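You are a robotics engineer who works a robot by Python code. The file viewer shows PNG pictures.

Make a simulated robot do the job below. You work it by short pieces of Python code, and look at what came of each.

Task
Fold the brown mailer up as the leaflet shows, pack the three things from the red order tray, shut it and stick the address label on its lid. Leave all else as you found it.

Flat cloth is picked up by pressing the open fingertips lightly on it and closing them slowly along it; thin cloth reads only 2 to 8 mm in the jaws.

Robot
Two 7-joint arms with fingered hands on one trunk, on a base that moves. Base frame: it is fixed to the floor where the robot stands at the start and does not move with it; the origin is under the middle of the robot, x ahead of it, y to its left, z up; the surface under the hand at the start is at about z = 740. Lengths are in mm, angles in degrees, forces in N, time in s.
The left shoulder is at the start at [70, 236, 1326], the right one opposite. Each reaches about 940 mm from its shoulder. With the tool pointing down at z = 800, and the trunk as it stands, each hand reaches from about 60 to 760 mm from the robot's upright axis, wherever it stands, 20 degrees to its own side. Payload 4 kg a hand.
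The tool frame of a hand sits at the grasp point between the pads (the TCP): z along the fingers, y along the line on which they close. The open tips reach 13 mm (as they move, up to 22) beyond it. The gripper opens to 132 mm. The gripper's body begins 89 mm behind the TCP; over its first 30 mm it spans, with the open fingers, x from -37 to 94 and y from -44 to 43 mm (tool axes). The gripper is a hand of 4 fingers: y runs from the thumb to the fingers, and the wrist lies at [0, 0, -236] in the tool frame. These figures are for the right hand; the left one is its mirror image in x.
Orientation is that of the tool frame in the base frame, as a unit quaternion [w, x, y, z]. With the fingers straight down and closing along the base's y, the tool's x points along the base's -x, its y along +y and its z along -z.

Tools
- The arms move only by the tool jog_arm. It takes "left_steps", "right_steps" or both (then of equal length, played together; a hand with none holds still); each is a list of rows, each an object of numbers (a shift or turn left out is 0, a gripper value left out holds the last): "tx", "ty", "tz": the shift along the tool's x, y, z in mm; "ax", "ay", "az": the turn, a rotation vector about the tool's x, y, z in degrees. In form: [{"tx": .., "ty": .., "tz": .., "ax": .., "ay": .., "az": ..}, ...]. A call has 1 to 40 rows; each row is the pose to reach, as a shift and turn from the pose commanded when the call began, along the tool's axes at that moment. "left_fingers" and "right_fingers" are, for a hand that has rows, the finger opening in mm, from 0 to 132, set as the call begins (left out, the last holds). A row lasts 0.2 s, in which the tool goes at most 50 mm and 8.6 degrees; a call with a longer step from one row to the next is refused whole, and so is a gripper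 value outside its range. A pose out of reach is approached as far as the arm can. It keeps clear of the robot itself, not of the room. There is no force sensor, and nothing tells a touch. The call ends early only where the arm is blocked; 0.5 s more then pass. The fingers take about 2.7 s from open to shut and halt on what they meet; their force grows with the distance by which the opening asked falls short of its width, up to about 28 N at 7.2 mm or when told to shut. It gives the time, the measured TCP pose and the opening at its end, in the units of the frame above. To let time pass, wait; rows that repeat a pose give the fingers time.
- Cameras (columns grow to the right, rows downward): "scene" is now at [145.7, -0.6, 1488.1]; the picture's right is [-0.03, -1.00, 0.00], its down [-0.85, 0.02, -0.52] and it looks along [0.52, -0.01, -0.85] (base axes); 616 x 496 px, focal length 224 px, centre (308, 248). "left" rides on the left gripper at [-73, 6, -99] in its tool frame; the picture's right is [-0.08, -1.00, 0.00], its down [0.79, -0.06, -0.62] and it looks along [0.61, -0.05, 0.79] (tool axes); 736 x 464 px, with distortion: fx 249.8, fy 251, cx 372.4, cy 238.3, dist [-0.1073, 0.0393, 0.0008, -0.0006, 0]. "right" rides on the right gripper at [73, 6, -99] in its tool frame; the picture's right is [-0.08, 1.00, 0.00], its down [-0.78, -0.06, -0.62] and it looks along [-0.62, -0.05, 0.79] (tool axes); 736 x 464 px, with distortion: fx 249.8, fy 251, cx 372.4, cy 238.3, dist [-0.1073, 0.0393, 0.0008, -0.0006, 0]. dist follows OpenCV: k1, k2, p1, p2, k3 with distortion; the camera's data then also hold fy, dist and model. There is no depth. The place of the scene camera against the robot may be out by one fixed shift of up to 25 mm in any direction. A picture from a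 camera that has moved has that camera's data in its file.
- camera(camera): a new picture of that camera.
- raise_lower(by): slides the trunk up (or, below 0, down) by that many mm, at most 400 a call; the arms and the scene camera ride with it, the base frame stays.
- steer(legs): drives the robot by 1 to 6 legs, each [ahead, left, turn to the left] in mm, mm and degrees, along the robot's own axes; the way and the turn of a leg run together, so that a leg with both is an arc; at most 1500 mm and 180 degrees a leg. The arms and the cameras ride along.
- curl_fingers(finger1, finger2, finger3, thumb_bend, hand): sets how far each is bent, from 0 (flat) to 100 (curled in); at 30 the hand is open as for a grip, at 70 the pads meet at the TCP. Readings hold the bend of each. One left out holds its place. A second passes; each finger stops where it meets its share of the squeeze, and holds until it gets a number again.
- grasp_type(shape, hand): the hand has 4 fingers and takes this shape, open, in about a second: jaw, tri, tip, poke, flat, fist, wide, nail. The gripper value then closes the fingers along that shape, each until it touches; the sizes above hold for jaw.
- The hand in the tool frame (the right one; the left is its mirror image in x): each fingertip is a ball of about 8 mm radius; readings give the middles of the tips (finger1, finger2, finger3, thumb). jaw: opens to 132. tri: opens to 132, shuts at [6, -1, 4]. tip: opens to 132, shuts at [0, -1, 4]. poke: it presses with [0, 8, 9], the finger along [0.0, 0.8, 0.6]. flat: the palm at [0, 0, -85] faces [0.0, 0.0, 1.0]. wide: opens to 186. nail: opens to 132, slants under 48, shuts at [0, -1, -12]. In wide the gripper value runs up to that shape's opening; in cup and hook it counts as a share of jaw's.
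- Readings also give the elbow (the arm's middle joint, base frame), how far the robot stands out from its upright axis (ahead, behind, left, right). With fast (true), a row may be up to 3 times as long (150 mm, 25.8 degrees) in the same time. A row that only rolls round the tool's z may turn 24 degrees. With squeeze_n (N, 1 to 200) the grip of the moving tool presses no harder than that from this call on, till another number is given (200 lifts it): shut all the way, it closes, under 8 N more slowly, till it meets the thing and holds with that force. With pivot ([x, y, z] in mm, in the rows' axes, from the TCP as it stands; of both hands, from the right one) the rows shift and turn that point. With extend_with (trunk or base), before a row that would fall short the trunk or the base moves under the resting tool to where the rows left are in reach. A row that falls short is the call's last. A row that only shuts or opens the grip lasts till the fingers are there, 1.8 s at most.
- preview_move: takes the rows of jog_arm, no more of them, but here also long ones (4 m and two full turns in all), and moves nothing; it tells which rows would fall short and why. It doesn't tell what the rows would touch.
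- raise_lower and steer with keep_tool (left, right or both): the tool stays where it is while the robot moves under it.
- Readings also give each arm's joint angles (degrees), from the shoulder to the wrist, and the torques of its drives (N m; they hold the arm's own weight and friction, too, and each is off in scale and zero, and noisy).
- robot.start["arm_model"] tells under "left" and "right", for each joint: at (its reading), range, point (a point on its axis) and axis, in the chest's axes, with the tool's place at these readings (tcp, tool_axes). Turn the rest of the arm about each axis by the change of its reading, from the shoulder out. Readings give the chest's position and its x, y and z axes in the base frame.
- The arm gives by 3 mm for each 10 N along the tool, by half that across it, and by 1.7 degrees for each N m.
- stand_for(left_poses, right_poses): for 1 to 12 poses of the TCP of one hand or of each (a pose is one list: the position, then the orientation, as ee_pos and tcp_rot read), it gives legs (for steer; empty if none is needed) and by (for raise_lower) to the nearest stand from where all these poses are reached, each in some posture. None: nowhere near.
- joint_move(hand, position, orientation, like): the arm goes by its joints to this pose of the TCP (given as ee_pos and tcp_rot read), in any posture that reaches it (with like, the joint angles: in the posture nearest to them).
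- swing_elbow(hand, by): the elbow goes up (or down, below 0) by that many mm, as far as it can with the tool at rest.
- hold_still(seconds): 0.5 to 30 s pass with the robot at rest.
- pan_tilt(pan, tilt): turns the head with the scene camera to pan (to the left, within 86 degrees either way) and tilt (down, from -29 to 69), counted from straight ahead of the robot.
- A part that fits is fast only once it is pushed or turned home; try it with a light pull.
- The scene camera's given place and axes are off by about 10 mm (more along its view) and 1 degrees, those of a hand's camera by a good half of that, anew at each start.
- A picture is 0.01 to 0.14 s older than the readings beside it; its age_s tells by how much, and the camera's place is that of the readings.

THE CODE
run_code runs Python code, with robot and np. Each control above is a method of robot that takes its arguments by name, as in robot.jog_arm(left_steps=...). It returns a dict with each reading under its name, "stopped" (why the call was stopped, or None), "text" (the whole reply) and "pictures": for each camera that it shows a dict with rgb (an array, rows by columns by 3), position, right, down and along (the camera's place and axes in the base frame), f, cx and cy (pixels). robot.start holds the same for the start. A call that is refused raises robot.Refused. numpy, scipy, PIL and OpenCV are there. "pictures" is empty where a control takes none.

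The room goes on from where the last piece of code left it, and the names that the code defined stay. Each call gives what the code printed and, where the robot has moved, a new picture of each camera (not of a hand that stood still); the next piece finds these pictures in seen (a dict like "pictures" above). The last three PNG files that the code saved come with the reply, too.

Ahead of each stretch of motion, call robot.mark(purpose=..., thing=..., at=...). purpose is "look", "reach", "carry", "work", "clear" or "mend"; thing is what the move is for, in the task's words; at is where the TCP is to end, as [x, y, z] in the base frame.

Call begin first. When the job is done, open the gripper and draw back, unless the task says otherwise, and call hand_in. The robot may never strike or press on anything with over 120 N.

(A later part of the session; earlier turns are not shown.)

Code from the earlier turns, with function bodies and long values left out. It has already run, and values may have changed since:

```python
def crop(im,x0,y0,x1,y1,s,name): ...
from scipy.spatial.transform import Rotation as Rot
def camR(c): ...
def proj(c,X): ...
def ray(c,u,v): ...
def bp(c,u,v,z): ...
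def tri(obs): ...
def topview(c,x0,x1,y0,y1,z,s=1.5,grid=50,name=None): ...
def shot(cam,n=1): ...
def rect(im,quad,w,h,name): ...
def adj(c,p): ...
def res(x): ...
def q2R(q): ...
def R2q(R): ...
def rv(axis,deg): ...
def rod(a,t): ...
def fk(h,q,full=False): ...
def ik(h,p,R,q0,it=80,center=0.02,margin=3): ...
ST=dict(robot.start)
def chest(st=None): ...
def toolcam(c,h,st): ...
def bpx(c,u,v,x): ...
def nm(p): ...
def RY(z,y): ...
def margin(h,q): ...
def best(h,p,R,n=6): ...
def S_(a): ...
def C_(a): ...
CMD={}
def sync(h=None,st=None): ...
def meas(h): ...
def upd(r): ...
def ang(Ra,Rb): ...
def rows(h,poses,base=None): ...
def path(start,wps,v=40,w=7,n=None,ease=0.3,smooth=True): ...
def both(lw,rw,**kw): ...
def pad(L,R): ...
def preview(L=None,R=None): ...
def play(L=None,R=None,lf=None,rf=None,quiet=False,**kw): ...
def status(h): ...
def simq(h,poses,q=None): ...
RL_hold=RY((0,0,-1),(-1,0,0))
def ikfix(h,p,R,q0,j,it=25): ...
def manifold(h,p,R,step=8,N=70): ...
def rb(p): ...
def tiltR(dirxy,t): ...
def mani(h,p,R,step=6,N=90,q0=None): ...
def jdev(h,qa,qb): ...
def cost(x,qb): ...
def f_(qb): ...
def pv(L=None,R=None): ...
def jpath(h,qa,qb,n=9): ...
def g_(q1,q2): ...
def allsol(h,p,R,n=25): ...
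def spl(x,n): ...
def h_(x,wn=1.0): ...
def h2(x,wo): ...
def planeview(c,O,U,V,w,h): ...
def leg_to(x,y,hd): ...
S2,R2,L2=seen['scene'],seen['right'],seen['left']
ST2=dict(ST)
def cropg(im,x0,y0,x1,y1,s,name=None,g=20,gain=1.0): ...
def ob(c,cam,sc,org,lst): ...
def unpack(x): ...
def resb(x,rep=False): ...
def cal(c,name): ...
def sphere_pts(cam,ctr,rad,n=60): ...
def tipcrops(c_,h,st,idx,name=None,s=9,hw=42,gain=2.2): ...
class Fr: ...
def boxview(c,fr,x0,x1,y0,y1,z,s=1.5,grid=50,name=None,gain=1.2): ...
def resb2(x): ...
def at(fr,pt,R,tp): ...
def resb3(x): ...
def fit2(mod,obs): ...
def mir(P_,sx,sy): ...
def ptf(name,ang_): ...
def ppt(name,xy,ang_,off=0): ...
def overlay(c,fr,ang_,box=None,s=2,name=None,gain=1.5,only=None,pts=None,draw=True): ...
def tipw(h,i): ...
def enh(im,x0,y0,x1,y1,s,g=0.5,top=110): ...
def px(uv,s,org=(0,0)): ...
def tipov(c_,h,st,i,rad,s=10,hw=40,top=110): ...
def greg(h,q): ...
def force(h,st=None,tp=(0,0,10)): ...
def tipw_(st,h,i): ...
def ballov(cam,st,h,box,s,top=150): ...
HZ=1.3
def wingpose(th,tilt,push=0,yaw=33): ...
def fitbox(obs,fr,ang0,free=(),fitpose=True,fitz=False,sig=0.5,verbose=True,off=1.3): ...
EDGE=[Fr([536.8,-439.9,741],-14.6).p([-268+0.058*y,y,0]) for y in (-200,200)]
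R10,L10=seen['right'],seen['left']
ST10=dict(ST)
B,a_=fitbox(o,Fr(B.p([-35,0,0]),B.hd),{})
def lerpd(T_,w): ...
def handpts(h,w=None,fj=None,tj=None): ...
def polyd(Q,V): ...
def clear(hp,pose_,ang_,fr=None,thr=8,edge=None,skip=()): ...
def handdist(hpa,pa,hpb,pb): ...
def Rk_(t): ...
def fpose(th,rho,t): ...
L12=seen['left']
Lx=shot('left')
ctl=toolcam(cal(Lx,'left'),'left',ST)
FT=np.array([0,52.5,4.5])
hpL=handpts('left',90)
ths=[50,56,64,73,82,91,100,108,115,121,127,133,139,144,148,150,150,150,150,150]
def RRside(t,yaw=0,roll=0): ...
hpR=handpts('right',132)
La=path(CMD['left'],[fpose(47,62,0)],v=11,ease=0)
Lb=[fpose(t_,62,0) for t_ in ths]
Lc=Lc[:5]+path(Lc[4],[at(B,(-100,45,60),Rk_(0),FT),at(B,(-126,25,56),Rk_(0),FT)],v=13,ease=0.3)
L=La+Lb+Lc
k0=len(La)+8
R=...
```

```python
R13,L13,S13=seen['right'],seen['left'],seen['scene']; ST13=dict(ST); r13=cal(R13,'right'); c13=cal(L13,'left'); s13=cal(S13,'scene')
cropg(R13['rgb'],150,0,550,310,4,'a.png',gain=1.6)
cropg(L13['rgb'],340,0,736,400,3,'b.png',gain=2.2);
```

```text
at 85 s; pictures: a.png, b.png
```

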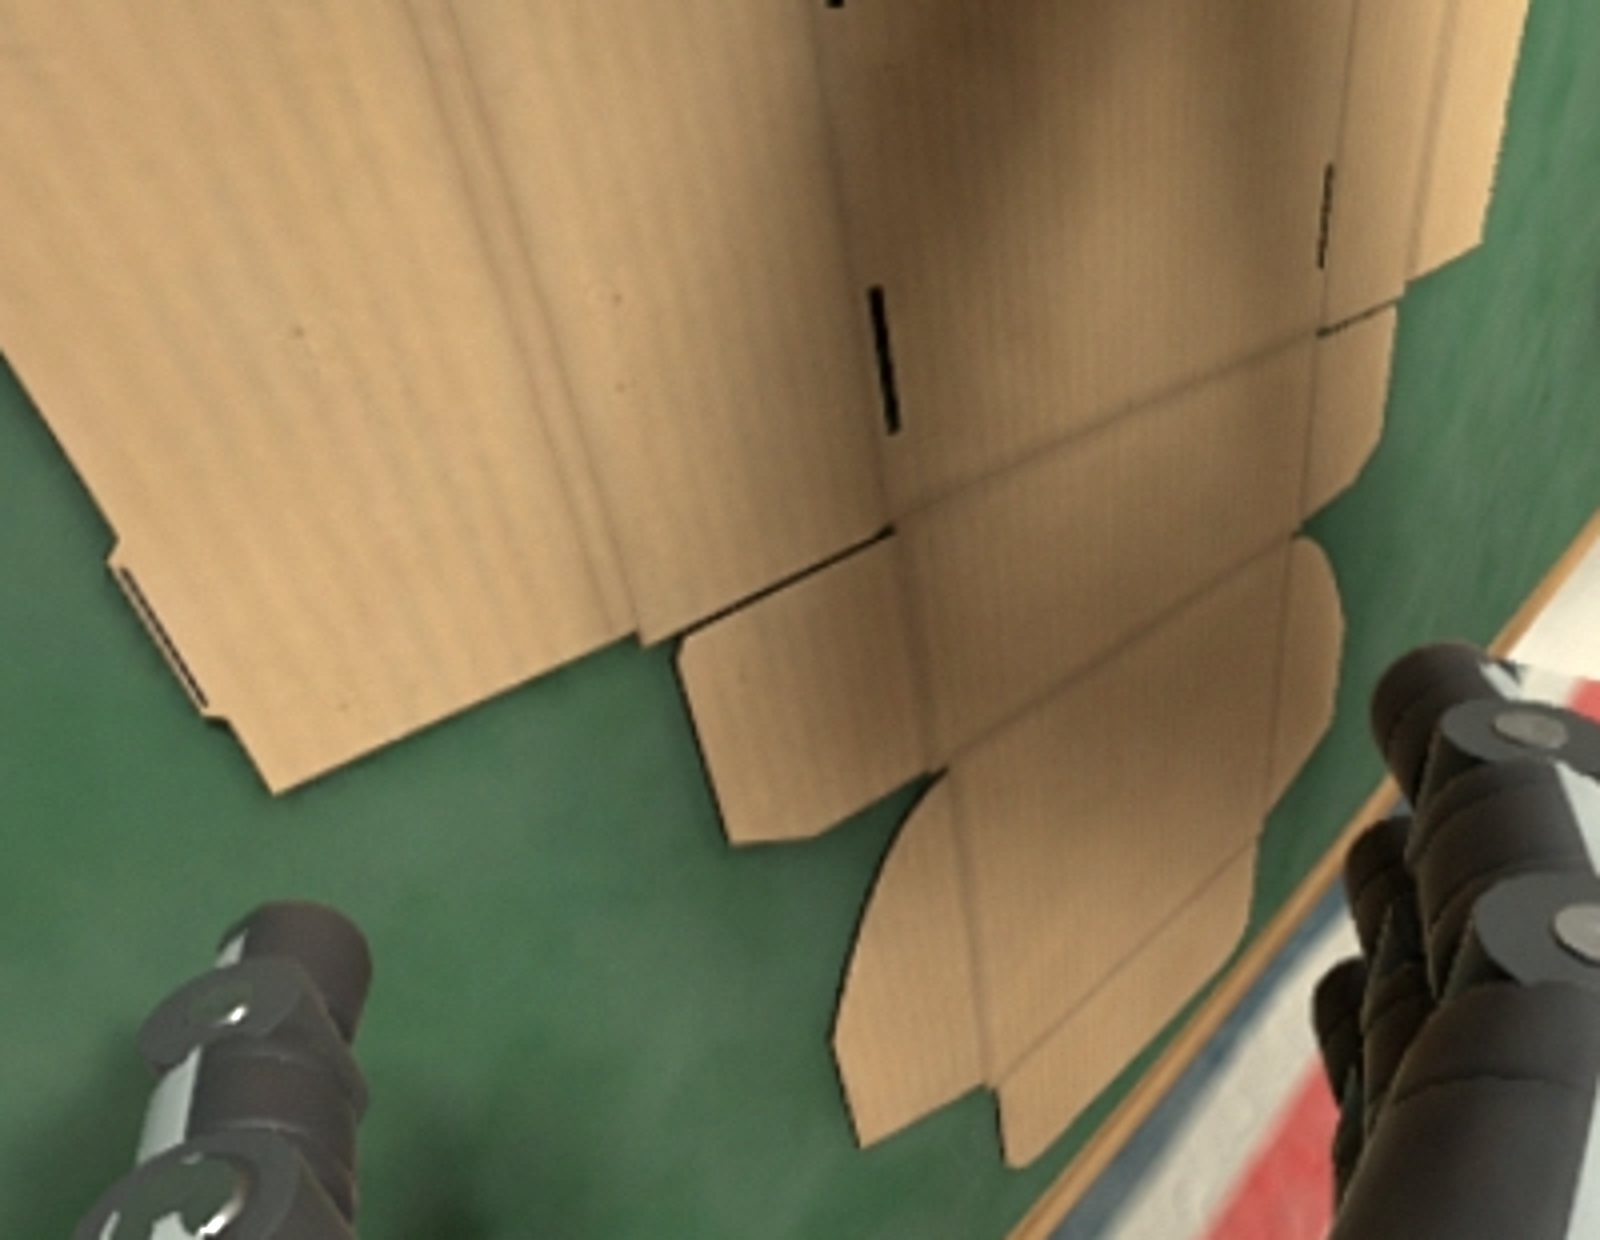

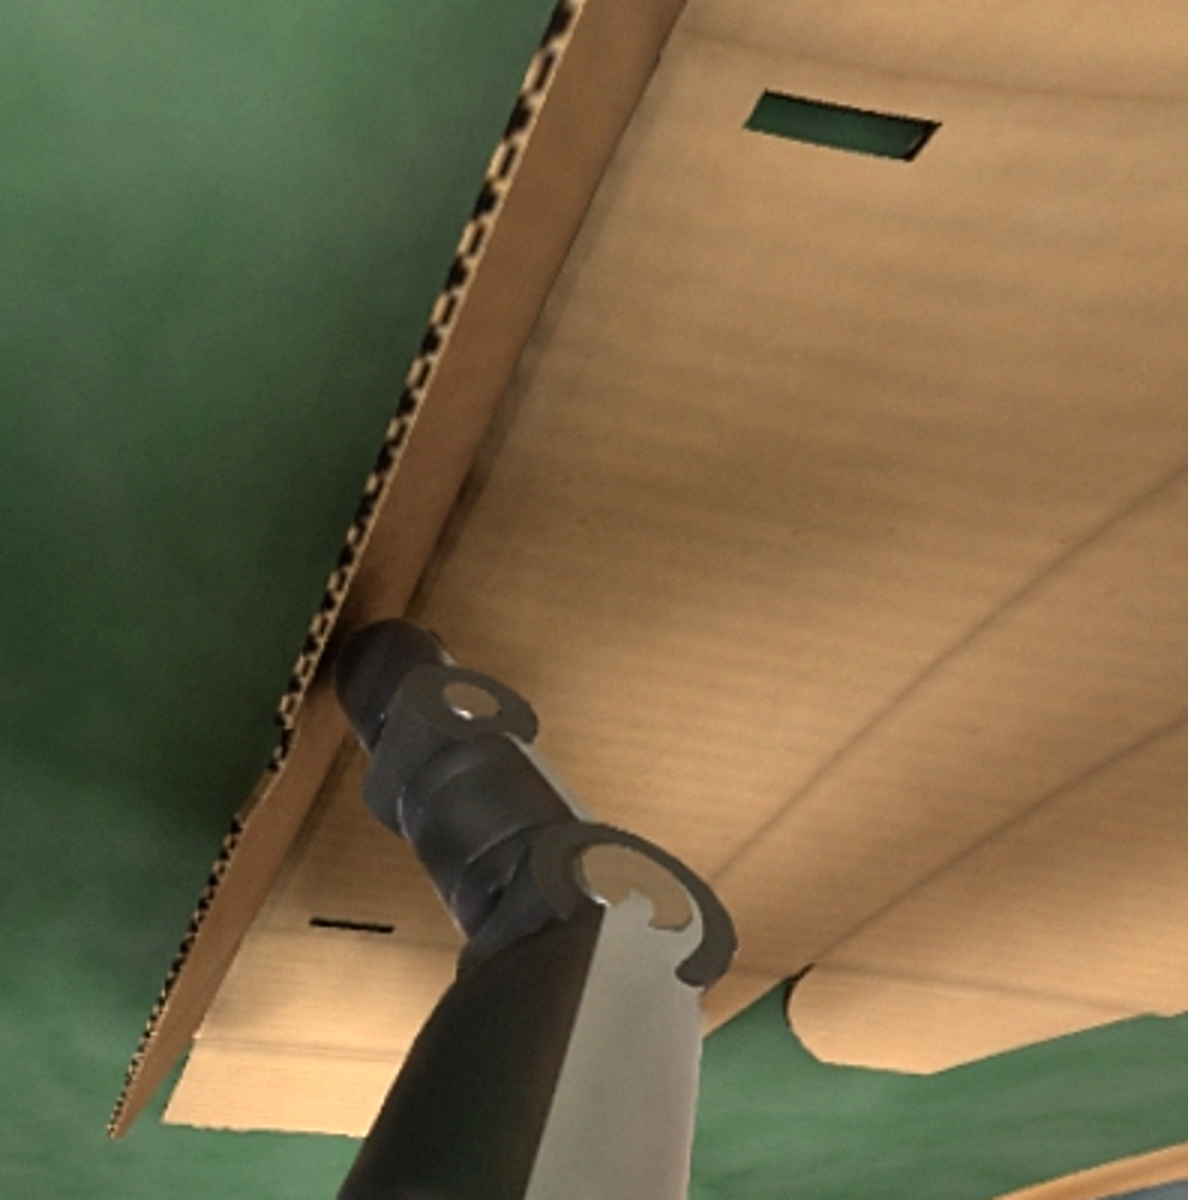

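```python
a4=lambda uv:px(uv,4,(150,0)); b3=lambda uv:px(uv,3,(340,0))
o=[(r13,'innerR',(70.9,-273.7),a4((275,796))),(r13,'sideR',(78.1,-194.6),a4((643,648))),(r13,'base',(24.7,-112.1),a4((875,287))),(r13,'base',(56.6,-112.1),a4((894,433))),(r13,'base',(78.5,-116),a4((893,529))),(r13,'earBR',(134.4,-188),a4((732,846))),(r13,'wingR',(272.8,-173.4),a4((864,1148))),(r13,'wingR',(217.9,-173.6),a4((835,1040))),(r13,'innerL',(70.9,273.7),a4((1481,243))),(r13,'base',(78.5,116),a4((1320,335))),
(c13,'base',(-56.6,112.1),b3((756,109))),(c13,'base',(-24.7,112.1),b3((925,142))),(c13,'base',(-56.6,-112.1),b3((311,921))),(c13,'base',(-24.7,-112.1),b3((393,930))),(c13,'innerR',(-70.9,-273.7),b3((163,1122))),(c13,'wingR',(272.8,-173.4),b3((930,1075))),
(c13,'earFR',(-134.4,-188),b3((118,1139))),(c13,'front',(-152,11),b3((279,770))),(c13,'front',(-152,-11),b3((242,820)))]
Bn=Fr(B.p([75,-10,0]),B.hd-5); Bold=B
B,ANG=fitbox(o,Bn,{'front':70},['front']); print(B.o,B.hd,Bold.inv(B.o))
overlay(c13,B,ANG,box=(340,0,736,400),s=3,name='a.png',gain=2.2)
print([B.inv(e) for e in EDGE],B.inv(meas('left')[0]),B.inv(meas('right')[0]),B.inv(np.r_[ST['robot x, y, heading'][:2],0]),B.inv(tipw('left',3)))
```

```text
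shift [5.25, 3.9, -0.31, 0.0] {'front': 54.2} res [  0.    1.6   0.2   1.2  -0.4   0.7  -0.1   0.7   0.6   0.3  -0.3   0.8  -0.6   0.6  -0.7   0.8  -0.8  -0.3  -0.5  -0.4  -5.7  -0.5  -4.8  -0.5  -1.3  -1.5
  -0.4  -1.7  -0.5  -1.9  -1.7  -2.6   0.1  -1.3   0.4 -14.1   0.4  -0.8]
[ 481.9 -441.8  740.6] -24.920603850834027 [80.6 -6.6  0. ]
[array([-190.3, -222. ,    0.4]), array([-239.1,  175.7,    0.4])] [-157.6   18.2   61.5] [  77.6 -238.2  110.2] [-474.1  -87.9 -740.6] [-103.3   23.1   57.4]
at 85 s; pictures: a.png
```

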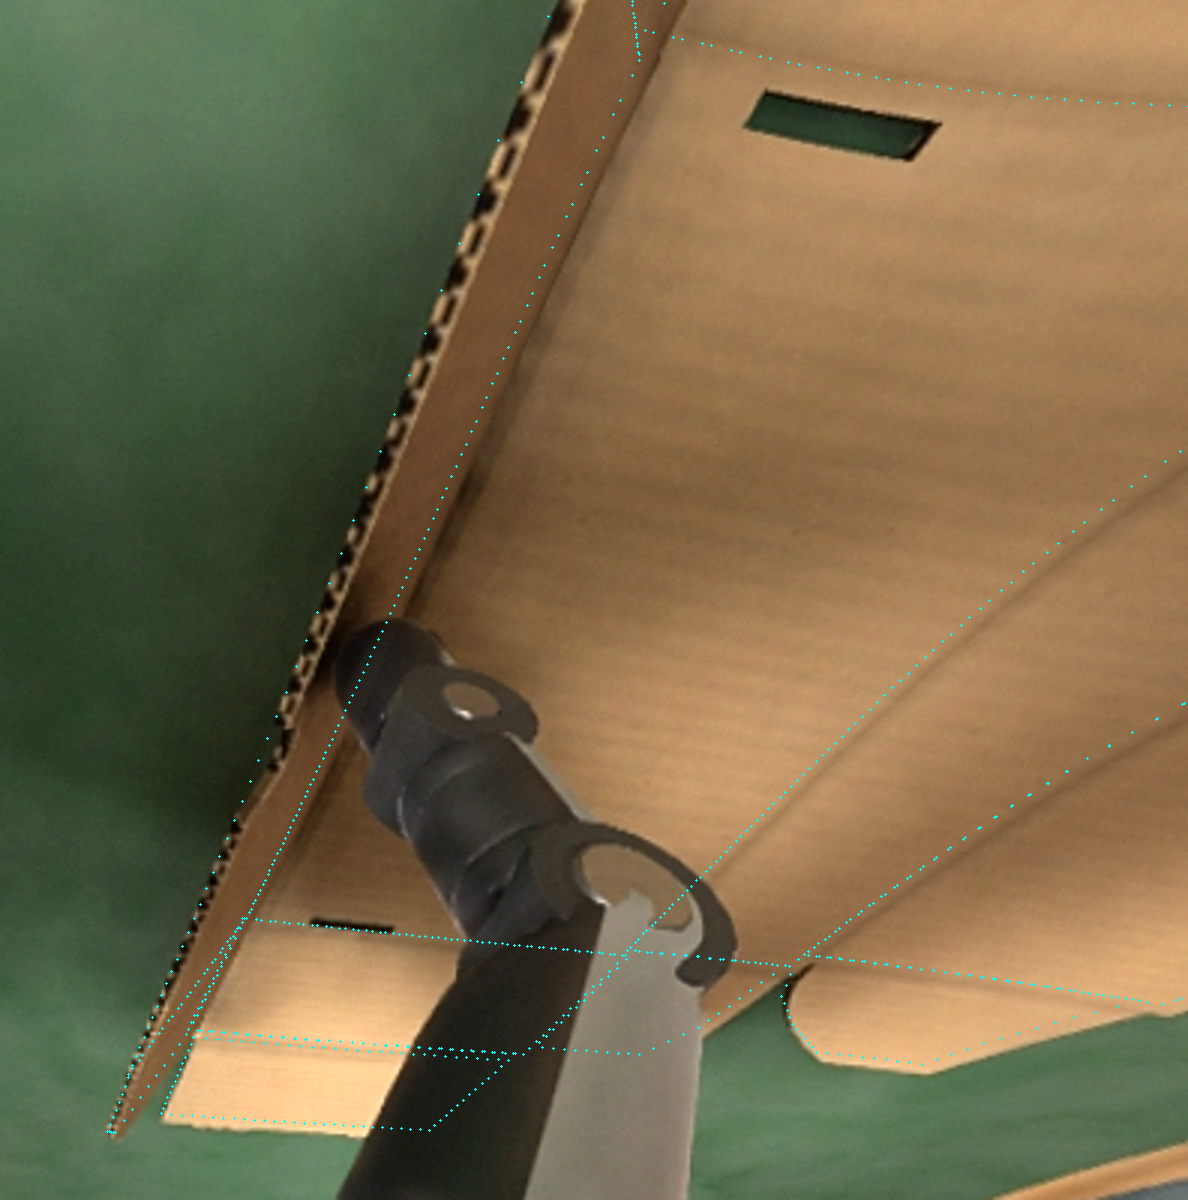

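```python
from scipy.optimize import minimize
def sag(h,tilt,k=0.18,rho=0.55):
    Ls=np.array([153,75.5,150,67])/1000; W=np.array([83700,27000,45100,13600])*1e-6*rho*9.81
    def zs(a): return h/1000-np.r_[0,np.cumsum(Ls*np.sin(a))]
    def En(a):
        z=zs(a); return 1000*((W*(z[:-1]+z[1:])/2).sum()+k/2*((np.diff(a)**2).sum()+(np.radians(90-tilt)-a[0]-np.radians(54))**2))
    s_=minimize(En,np.full(4,0.2),constraints={'type':'ineq','fun':lambda a:zs(a)[1:]*100},method='SLSQP')
    a=s_.x; return np.degrees(a).round(0),(zs(a)*1000).round(0),(np.cumsum(Ls*np.cos(a))*1000-76.5).round(0)
for k in (0.09,0.18,0.3):
    for h,t_ in ((100,36),(140,36),(140,25),(180,25)): print(k,h,t_,*sag(h,t_,k))
ct=toolcam(cal(L10,'left'),'right',ST10)
for uv in [(1055,1045),(1105,1005),(1170,997),(1290,1195)]:
    d=ray(ct,uv[0]/3+280,uv[1]/3); o_=ct['position']; print([ (o_+d*(x-o_[0])/d[0]) for x in (-38,-60)])
ct=toolcam(cal(S2,'scene'),'right',ST2)
for uv in [(878,203),(878,290),(935,290)]:
    d=ray(ct,uv[0]/8+205,uv[1]/8+180); o_=ct['position']; print([ (o_+d*(z-o_[2])/d[2]) for z in (-130,-170)])
cropg(S13['rgb'],360,185,560,275,7,'a.png',gain=1.4);
```

```text
0.09 100 36 [26. 17.  4.  0.] [100.  33.  11.  -0.  -0.] [ 61. 133. 283. 350.]
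0.09 140 36 [31. 24. 11.  2.] [140.  62.  31.   3.   0.] [ 55. 124. 271. 338.]
0.09 140 25 [34. 24.  9.  0.] [140.  53.  23.   0.   0.] [ 50. 119. 267. 334.]
0.09 180 25 [37. 30. 16.  7.] [180.  87.  50.   8.   0.] [ 45. 111. 255. 321.]
0.18 100 36 [18. 16. 10.  5.] [100.  52.  31.   6.   0.] [ 69. 141. 289. 356.]
0.18 140 36 [21. 21. 17. 13.] [140.  85.  58.  15.   0.] [ 66. 137. 280. 346.]
0.18 140 25 [26. 21. 14.  9.] [140.  74.  47.  11.   0.] [ 61. 132. 278. 344.]
0.18 180 25 [29. 26. 21. 17.] [180. 107.  73.  20.   0.] [ 58. 126. 266. 330.]
0.3 100 36 [14. 15. 12. 10.] [100.  63.  44.  12.   0.] [ 72. 145. 292. 357.]
0.3 140 36 [17. 20. 19. 18.] [140.  95.  69.  20.   0.] [ 70. 141. 282. 346.]
0.3 140 25 [22. 20. 16. 14.] [140.  84.  58.  16.   0.] [ 66. 137. 281. 346.]
0.3 180 25 [25. 25. 23. 21.] [180. 116.  84.  24.   0.] [ 63. 131. 269. 331.]
[array([ -38. ,    1.4, -104.4]), array([ -60. ,   28.6, -109.7])]
[array([-38. , -20.4, -99. ]), array([ -60. ,    9.9, -105. ])]
[array([-38. , -37.6, -99.9]), array([ -60. ,   -4.8, -105.9])]
[array([ -38. ,   -9.3, -132.6]), array([ -60. ,   19.4, -133.8])]
[array([ -58.1,  -10.6, -130. ]), array([ -61. ,   25.4, -170. ])]
[array([ -59.5,   26.9, -130. ]), array([ -62.3,   59.7, -170. ])]
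[array([ -40.9,   27.1, -130. ]), array([ -45.3,   59.9, -170. ])]
at 85 s; pictures: a.png
```

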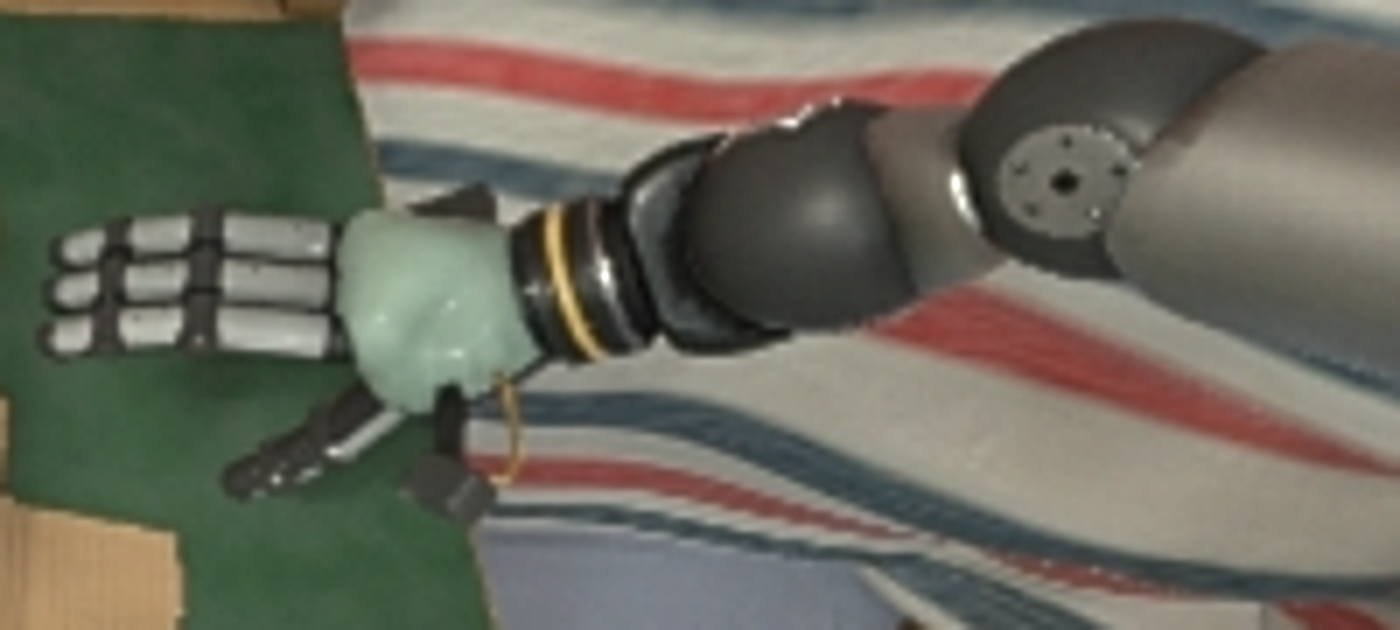

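```python
_hp0=handpts
def handpts(h,w=None,fj=None,tj=None):
    n_,Q=_hp0(h,w,fj,tj); m_=1 if h=='right' else -1; keep=[i for i,k in enumerate(n_) if k not in('block','wrist')]
    ex=[(-m_*45,0,-130,18),(-m_*35,0,-110,14),(0,0,-150,36),(0,0,-175,36),(0,0,-200,44),(0,0,-236,50)]
    return [n_[i] for i in keep]+['block']*2+['wrist']*4,np.vstack([Q[keep],ex])
tw=54.5; dwall=np.array([-C_(tw),0,S_(tw)]); PIN=np.array([-76.5,25,HZ])+62*dwall+[1.0,0,0]
L=path(CMD['left'],[B.pose(PIN+[-14,0,8],Rk_(18)),B.pose(PIN,Rk_(34))],v=12,w=4.5)
for i,P_ in enumerate(L): print(i,clear(handpts('left',max(30,90-10*i)),P_,ANG,thr=5))
print(pv(L))
robot.mark(purpose='reach',thing='brown mailer',at=L[-1][0].round().tolist())
r=play(L,lf=24)
r=play([L[-1]],lf=0); print(ST['left_fingertips'],force('left'))
r=upd(robot.grasp_type(shape='wide',hand='right')); print(ST['right_fingertips'],ST['right_gripper_width'])
```

```text
0 
1 
2 
3 
4 
5 
6 
7 
8 
9 
every row is in reach
left pos [ 391.3 -371.2  794.6] err [0.  1.  2.2] rot err [ 0.1  0.3 -0.3] w 22.9 q [  86.   -1. -133.  126.  -74.  -58.   32.]
left pos [ 391.4 -370.8  794.2] err [0.1 1.4 1.8] rot err [ 0.2  0.4 -0.3] w 0.0 q [  86.   -1. -133.  126.  -74.  -58.   32.]
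[[-23.3, 7.1, 5.1], [0.2, 6.9, 4.8], [23.4, 7.7, 4.7], [0.2, -9.6, 3.9]] (array([-1.8, -2.1, -2.1]), array([ 0.3,  1.1, -0.6, -0.6, -0.9, -0.4, -0.1]))
[[23.6, 102.2, -12.6], [0.1, 101.7, -11.9], [-22.9, 101.9, -11.7], [0.1, -101.5, -15.4]] 184.7
at 89 s; pictures: scene, right, left
```

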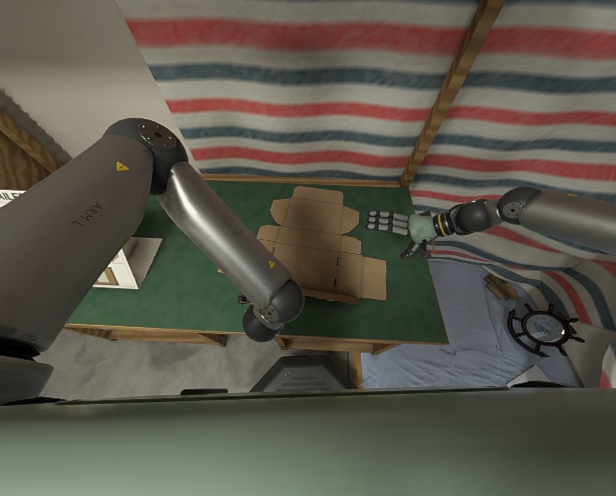

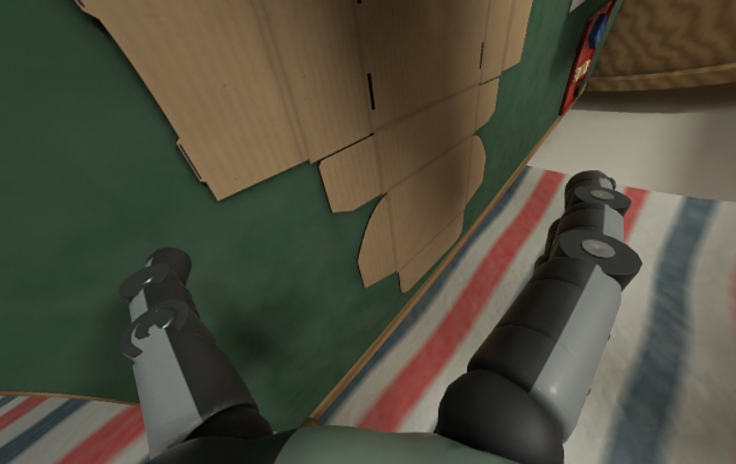

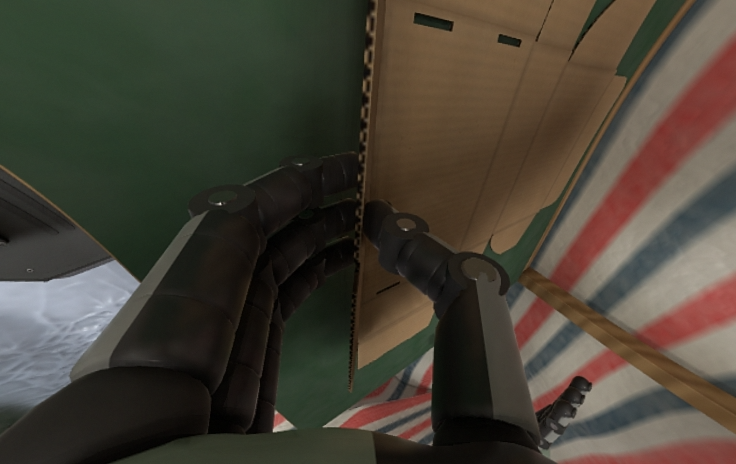

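```python
R14=seen['right']; ct=toolcam(cal(R14,'right'),'right',ST)
for n_,uv,x in [('f1 DIP',(603,194),32),('f1 PIP',(598,247),33),('th DIP',(143,280),10),('th PIP',(153,326),11)]: print(n_,bpx(ct,*uv,x))
FW=[(102,-12),(86,-28),(63,-53),(27,-92)]; TW=[(-101.5,-15.4),(-89,-27),(-67,-50),(-30,-92)]
TT=np.array([0,-101.5,-15.4]); dt=np.array([0,-0.69,0.724]); pt_=np.array([0,0.724,0.69])
def stickR(d,side):
    d=np.array(d,float); d/=np.linalg.norm(d); s_=np.array(side,float); s_-=d*(s_@d); s_/=np.linalg.norm(s_)
    Mw=np.array([np.cross(s_,d),s_,d]).T; Mt=np.array([np.cross(pt_,dt),pt_,dt]).T; return Rot.from_matrix(Mw@Mt.T).as_matrix()
hpW=handpts('right',fj=FW,tj=TW)
B2=Fr(B.p([-8,0,0]),-16.0)
def bpose(th,rho,down,yy=-98,yaw=0,fr=None):
    d=np.array([C_(th),0,S_(th)]); n_=np.array([S_(th),0,-C_(th)])
    return at(fr or B2,np.array([76.5,yy,HZ])+rho*d+10.8*n_,stickR((S_(yaw)*C_(down),C_(yaw)*C_(down),-S_(down)),(1,0,0)),TT)
pinB=B.ipose(CMD['left'])
Ll=path(CMD['left'],[B2.pose(pinB[0]+[6,0,60],pinB[1]),B2.pose(pinB[0]+[16,0,155],Rk_(32))],v=22,ease=0.6)
pre=at(B2,(133,-215,26),stickR((0,C_(17),-S_(17)),(1,0,0)),TT)
Rr=path(CMD['right'],[at(B2,(125,-250,75),stickR((0,C_(25),-S_(25)),(1,0,0.35)),TT),pre],v=30,w=7.5)
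ins=path(pre,[bpose(33,62,17)],v=25)
arc=[bpose(t_,62,17 if t_<60 else 14) for t_ in range(42,151,12)]
for P_ in Rr: print(B2.inv(P_[0]+P_[1]@TT),clear(hpW,P_,{},fr=B2,thr=12))
for t_,P_ in zip(range(42,151,12),arc): print(t_,B2.inv(P_[0]+P_[1]@TT),clear(hpW,P_,{'back':t_,'front':55},fr=B2,thr=12))
print(len(Ll),len(Rr),pv(Ll,Rr+ins+arc),simq('right',Rr),simq('right',Rr+ins+arc))
```

```text
f1 DIP [ 32.   92.1 -26.2]
f1 PIP [ 33.   69.5 -53.9]
th DIP [ 10.  -92.1 -30.9]
th PIP [ 11.  -68.  -54.9]
[  34.8 -331.2   47.5] 
[  42.5 -333.3   46. ] 
[  50.3 -333.9   44.8] 
[  58.1 -332.6   44. ] 
[  65.8 -329.2   43.8] 
[  73.3 -323.8   44.4] 
[  80.7 -316.5   45.8] 
[  88.  -307.6   48.3] 
[  95.3 -297.3   51.7] 
[ 102.5 -286.1   56.2] 
[ 109.7 -274.5   61.5] 
[ 116.8 -262.9   67.5] 
[ 123.9 -251.6   74. ] 
[ 127.5 -243.4   74.4] 
[ 129.7 -233.8   60.5] 
[ 131.4 -223.9   42. ] 
[ 133. -215.   26.] table:block 10
42 [129.8 -98.   34.8] back:th.1 -4-, earBR:th.2 -12-, lid:th.0 2-, wingR:th.1 2-
54 [121.7 -98.   45.1] back:th.1 -3-, earBR:th.2 -9-, lid:th.0 2-, wingR:th.1 2-
66 [111.6 -98.   53.5] back:th.1 -2-, earBR:th.2 -6-, lid:th.0 3-, wingR:th.1 4-
78 [100.  -98.   59.7] back:th.1 -1-, earBR:th.2 -4-, lid:th.0 4-, wingR:th.1 4-
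90 [ 87.3 -98.   63.3] back:th.0tip 0-, earBR:th.2 -1-, lid:th.0 4-, wingR:th.1 5-
102 [ 74.2 -98.   64.2] back:th.0tip -0-, earBR:th.1 1-, lid:th.0 5-, wingR:th.0 6-
114 [ 61.1 -98.   62.3] back:th.0tip 0-, earBR:th.1 2-, lid:th.0 6-, wingR:th.0 7-
126 [ 48.8 -98.   57.8] back:th.0tip 0-, earBR:th.1 2-, lid:th.0 6-, wingR:th.0 7-
138 [ 37.7 -98.   50.8] back:th.0tip 0-, earBR:th.1 3-, lid:th.0 6-, wingR:th.0 8-
150 [ 28.2 -98.   41.7] back:th.0tip 0-, earBR:th.0 3-, lid:th.0tip 6-, wingR:th.0 8-
10 17 every row is in reach (array([ 24.,  40., -35.,  57., -24.,  34., 108.]), 48) (array([ -3.,  29., -12.,  87., -30.,  14.,  98.]), 48)
at 89 s; pictures: scene
```

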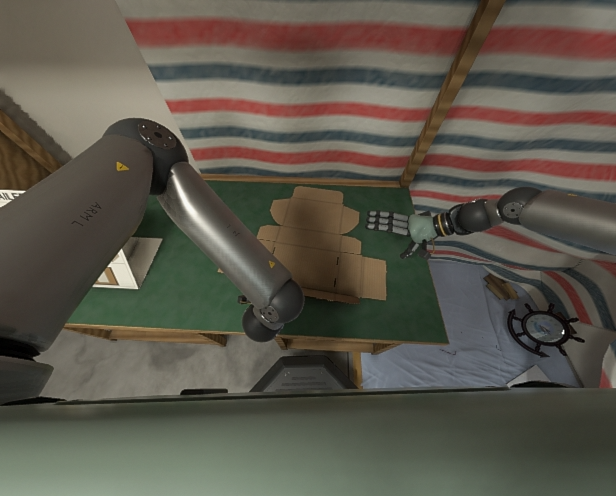

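```python
Ll=path(CMD['left'],[B2.pose(pinB[0]+[6,0,60],pinB[1]),B2.pose(pinB[0]+[16,0,155],Rk_(32))],n=13,ease=0.6)
robot.mark(purpose='work',thing='brown mailer',at=Ll[-1][0].round().tolist())
r=play(Ll,Rr); print(force('left'),ST['left_fingertips'])
```

```text
left pos [ 390.4 -387.7  949.3] err [0.7 0.4 1.9] rot err [ 0.1  0.1 -0.1] w 0.0 q [ 121.  -10. -119.  140.  -70.  -24.   54.]
right pos [ 609.5 -759.1  783.7] err [ 1.   0.  -0.1] rot err [0.1 0.1 0.2] w 185.7 q [ 30.  46. -60.  60.   0.  36. 128.]
(array([-3. , -1.5, -3.6]), array([ 1.6,  0.9, -0.5, -0.7, -1.5, -0.4, -0. ])) [[-22.8, 5.7, 5.0], [0.2, 5.8, 4.8], [23.4, 7.7, 4.7], [-0.9, -8.1, 3.7]]
at 94 s; pictures: scene, right, left
```

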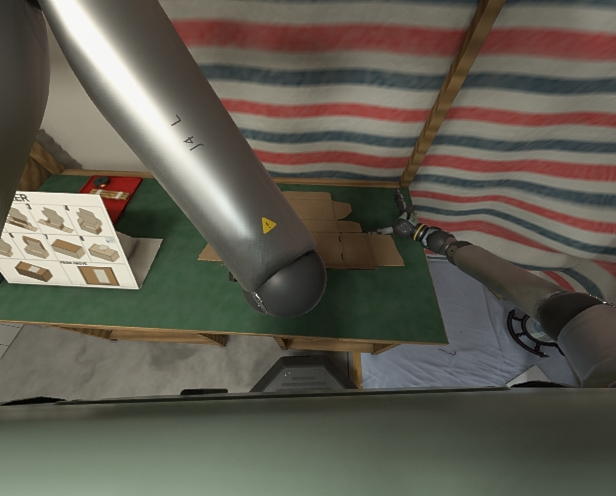

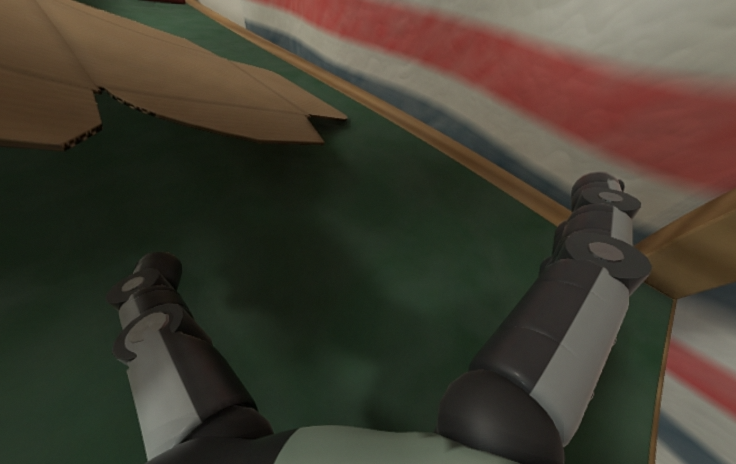

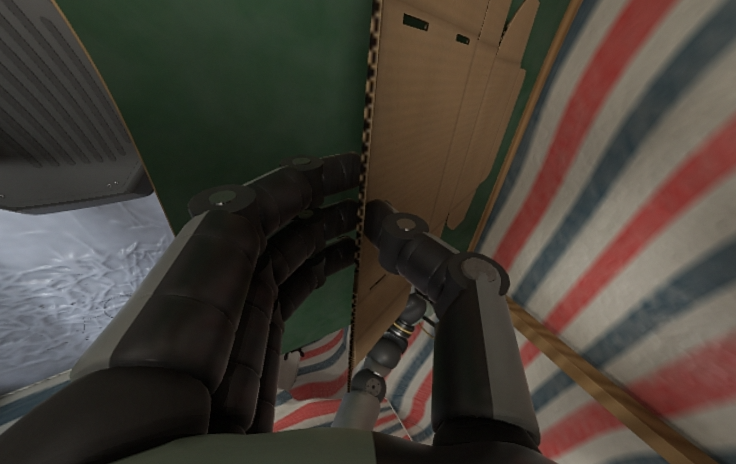

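```python
R15,S15,L15=seen['right'],seen['scene'],seen['left']; ST15=dict(ST)
cropg(R15['rgb'],0,0,380,190,4,'a.png',gain=2.4)
cropg(S15['rgb'],310,180,450,285,10,'b.png',gain=1.8);
```

```text
at 94 s; pictures: a.png, b.png
```

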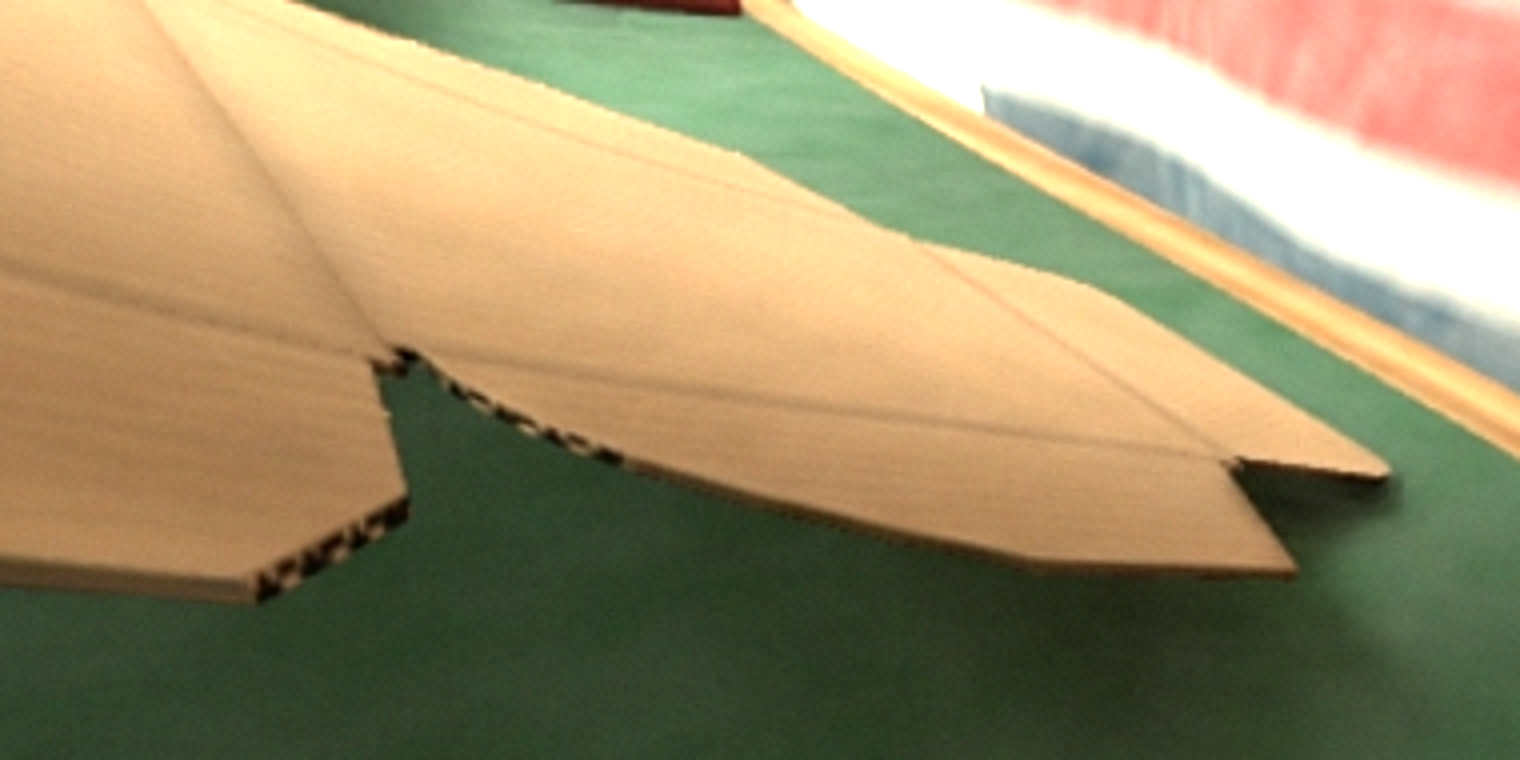

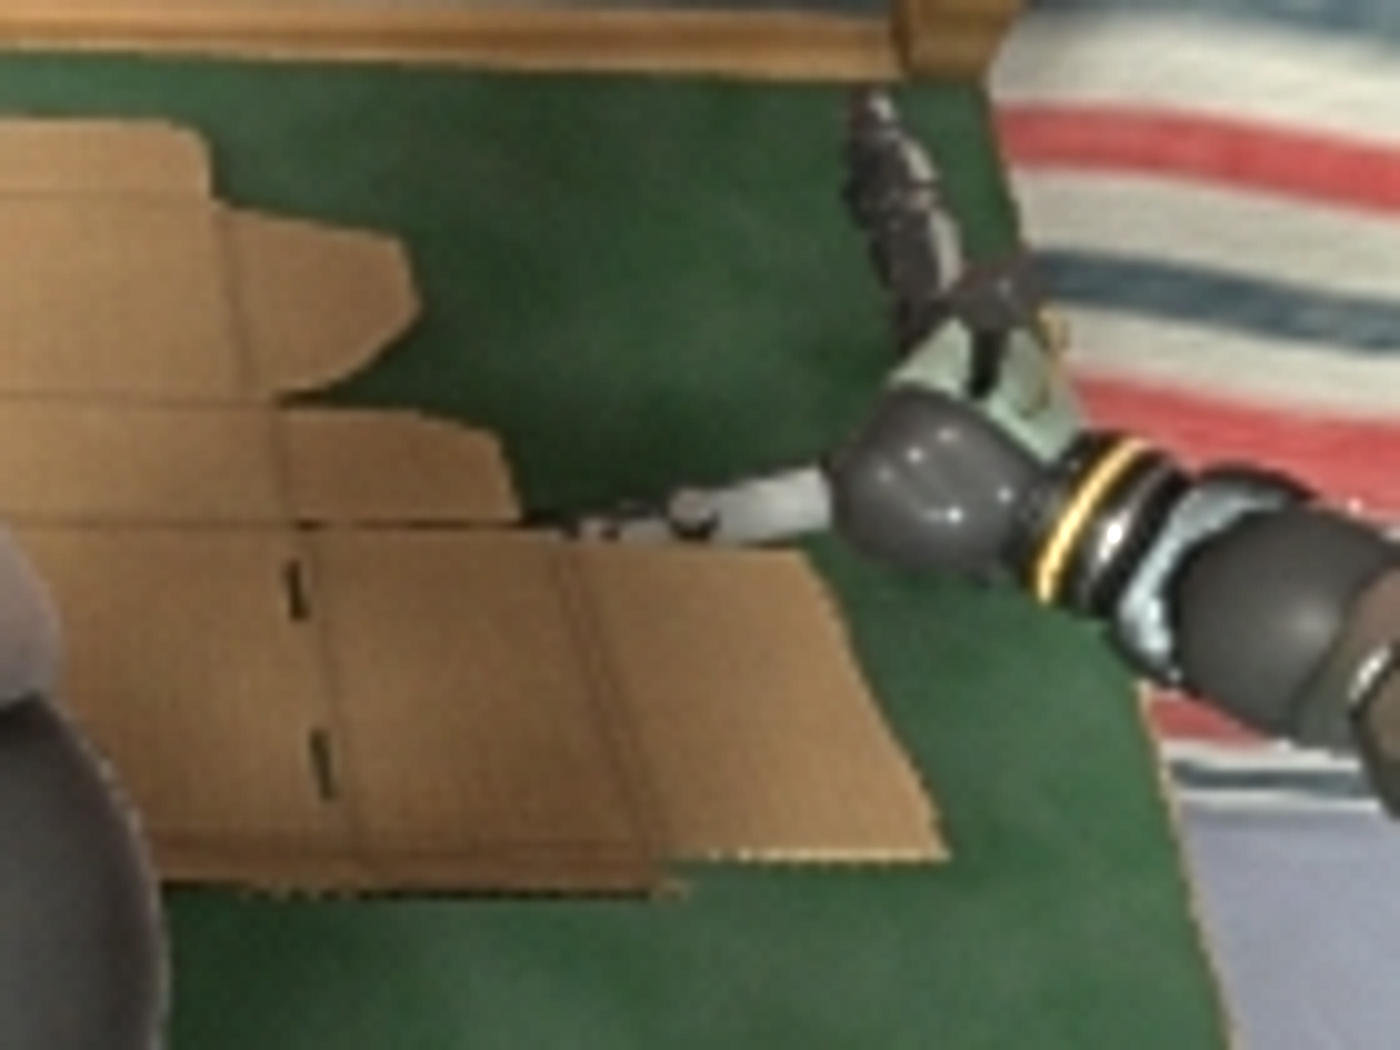

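```python
r15=cal(R15,'right'); s15=cal(S15,'scene')
for n_,a,b in [('et',(252,578),(495,432)),('ek',(409,495),(420,411)),('wr',(415,347),(250,398)),('w1',(1032,560),(420,297)),('w2',(1296,568),(398,240)),('lc',(1235,462),(228,208))]:
    X,e=tri([(r15,*px(a,4)),(s15,*px(b,10,(310,180)))]); print(n_,B2.inv(X),e)
print(B2.inv(tipw('right',3)))
```

```text
et [ 136.2 -189.4   83.1] [array([-0.3,  0.4]), array([-0. , -0.1])]
ek [ 148.1 -166.    79. ] [array([-0.4,  0.7]), array([-0. , -0.1])]
wr [ 156.1 -108.9   75. ] [array([-0.6,  1.1]), array([-0. , -0.2])]
w1 [ 215.7 -175.9   56.5] [array([ 1.6, -2.6]), array([0. , 0.5])]
w2 [ 265.8 -175.3   36.1] [array([-0.6,  0.8]), array([ 0. , -0.2])]
lc [ 291.6 -112.3   26.4] [array([-1.2,  1.6]), array([ 0.1, -0.5])]
[ 132.5 -215.    26.1]
at 94 s; pictures: none, as the robot has not moved
```

```python
ins=path(CMD['right'],[bpose(33,62,17)],v=24,ease=0.5)
Ld=[CMD['left']]*4+path(CMD['left'],[B2.pose(pinB[0]+[8,0,60],pinB[1]),B2.pose(pinB[0]+[1,0,0.5],Rk_(31))],n=11,ease=0.6)
print(pv(Ld,ins))
robot.mark(purpose='work',thing='brown mailer',at=ins[-1][0].round().tolist())
r=play(Ld,ins); print(force('left'),force('right'))
r=play([Ld[-1]],lf=16)
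```

```text
every row is in reach
left pos [ 374.5 -381.8  795. ] err [-0.8  2.2  2.1] rot err [-0.3 -0.1 -0. ] w 0.0 q [  91.  -14. -135.  124.  -75.  -46.   52.]
right pos [ 642.  -646.4  782.7] err [-0.1  0.6 -1.1] rot err [0.3 0.  0.4] w 185.8 q [ 30.  40. -61.  68.   2.  23. 126.]
(array([-1.7, -1.1, -4. ]), array([ 0.7, -0.2, -0.4, -0.7, -1.2, -0.5, -0.1])) (array([ 0.9,  1.4, -4.2]), array([0.4, 0.1, 2.9, 1.6, 1.2, 0.4, 0.2]))
left pos [ 374.3 -381.5  795.1] err [-1.   2.5  2.2] rot err [ 0.1  0.4 -0.1] w 18.3 q [  91.  -14. -135.  124.  -74.  -45.   50.]
at 99 s; pictures: scene, right, left
```

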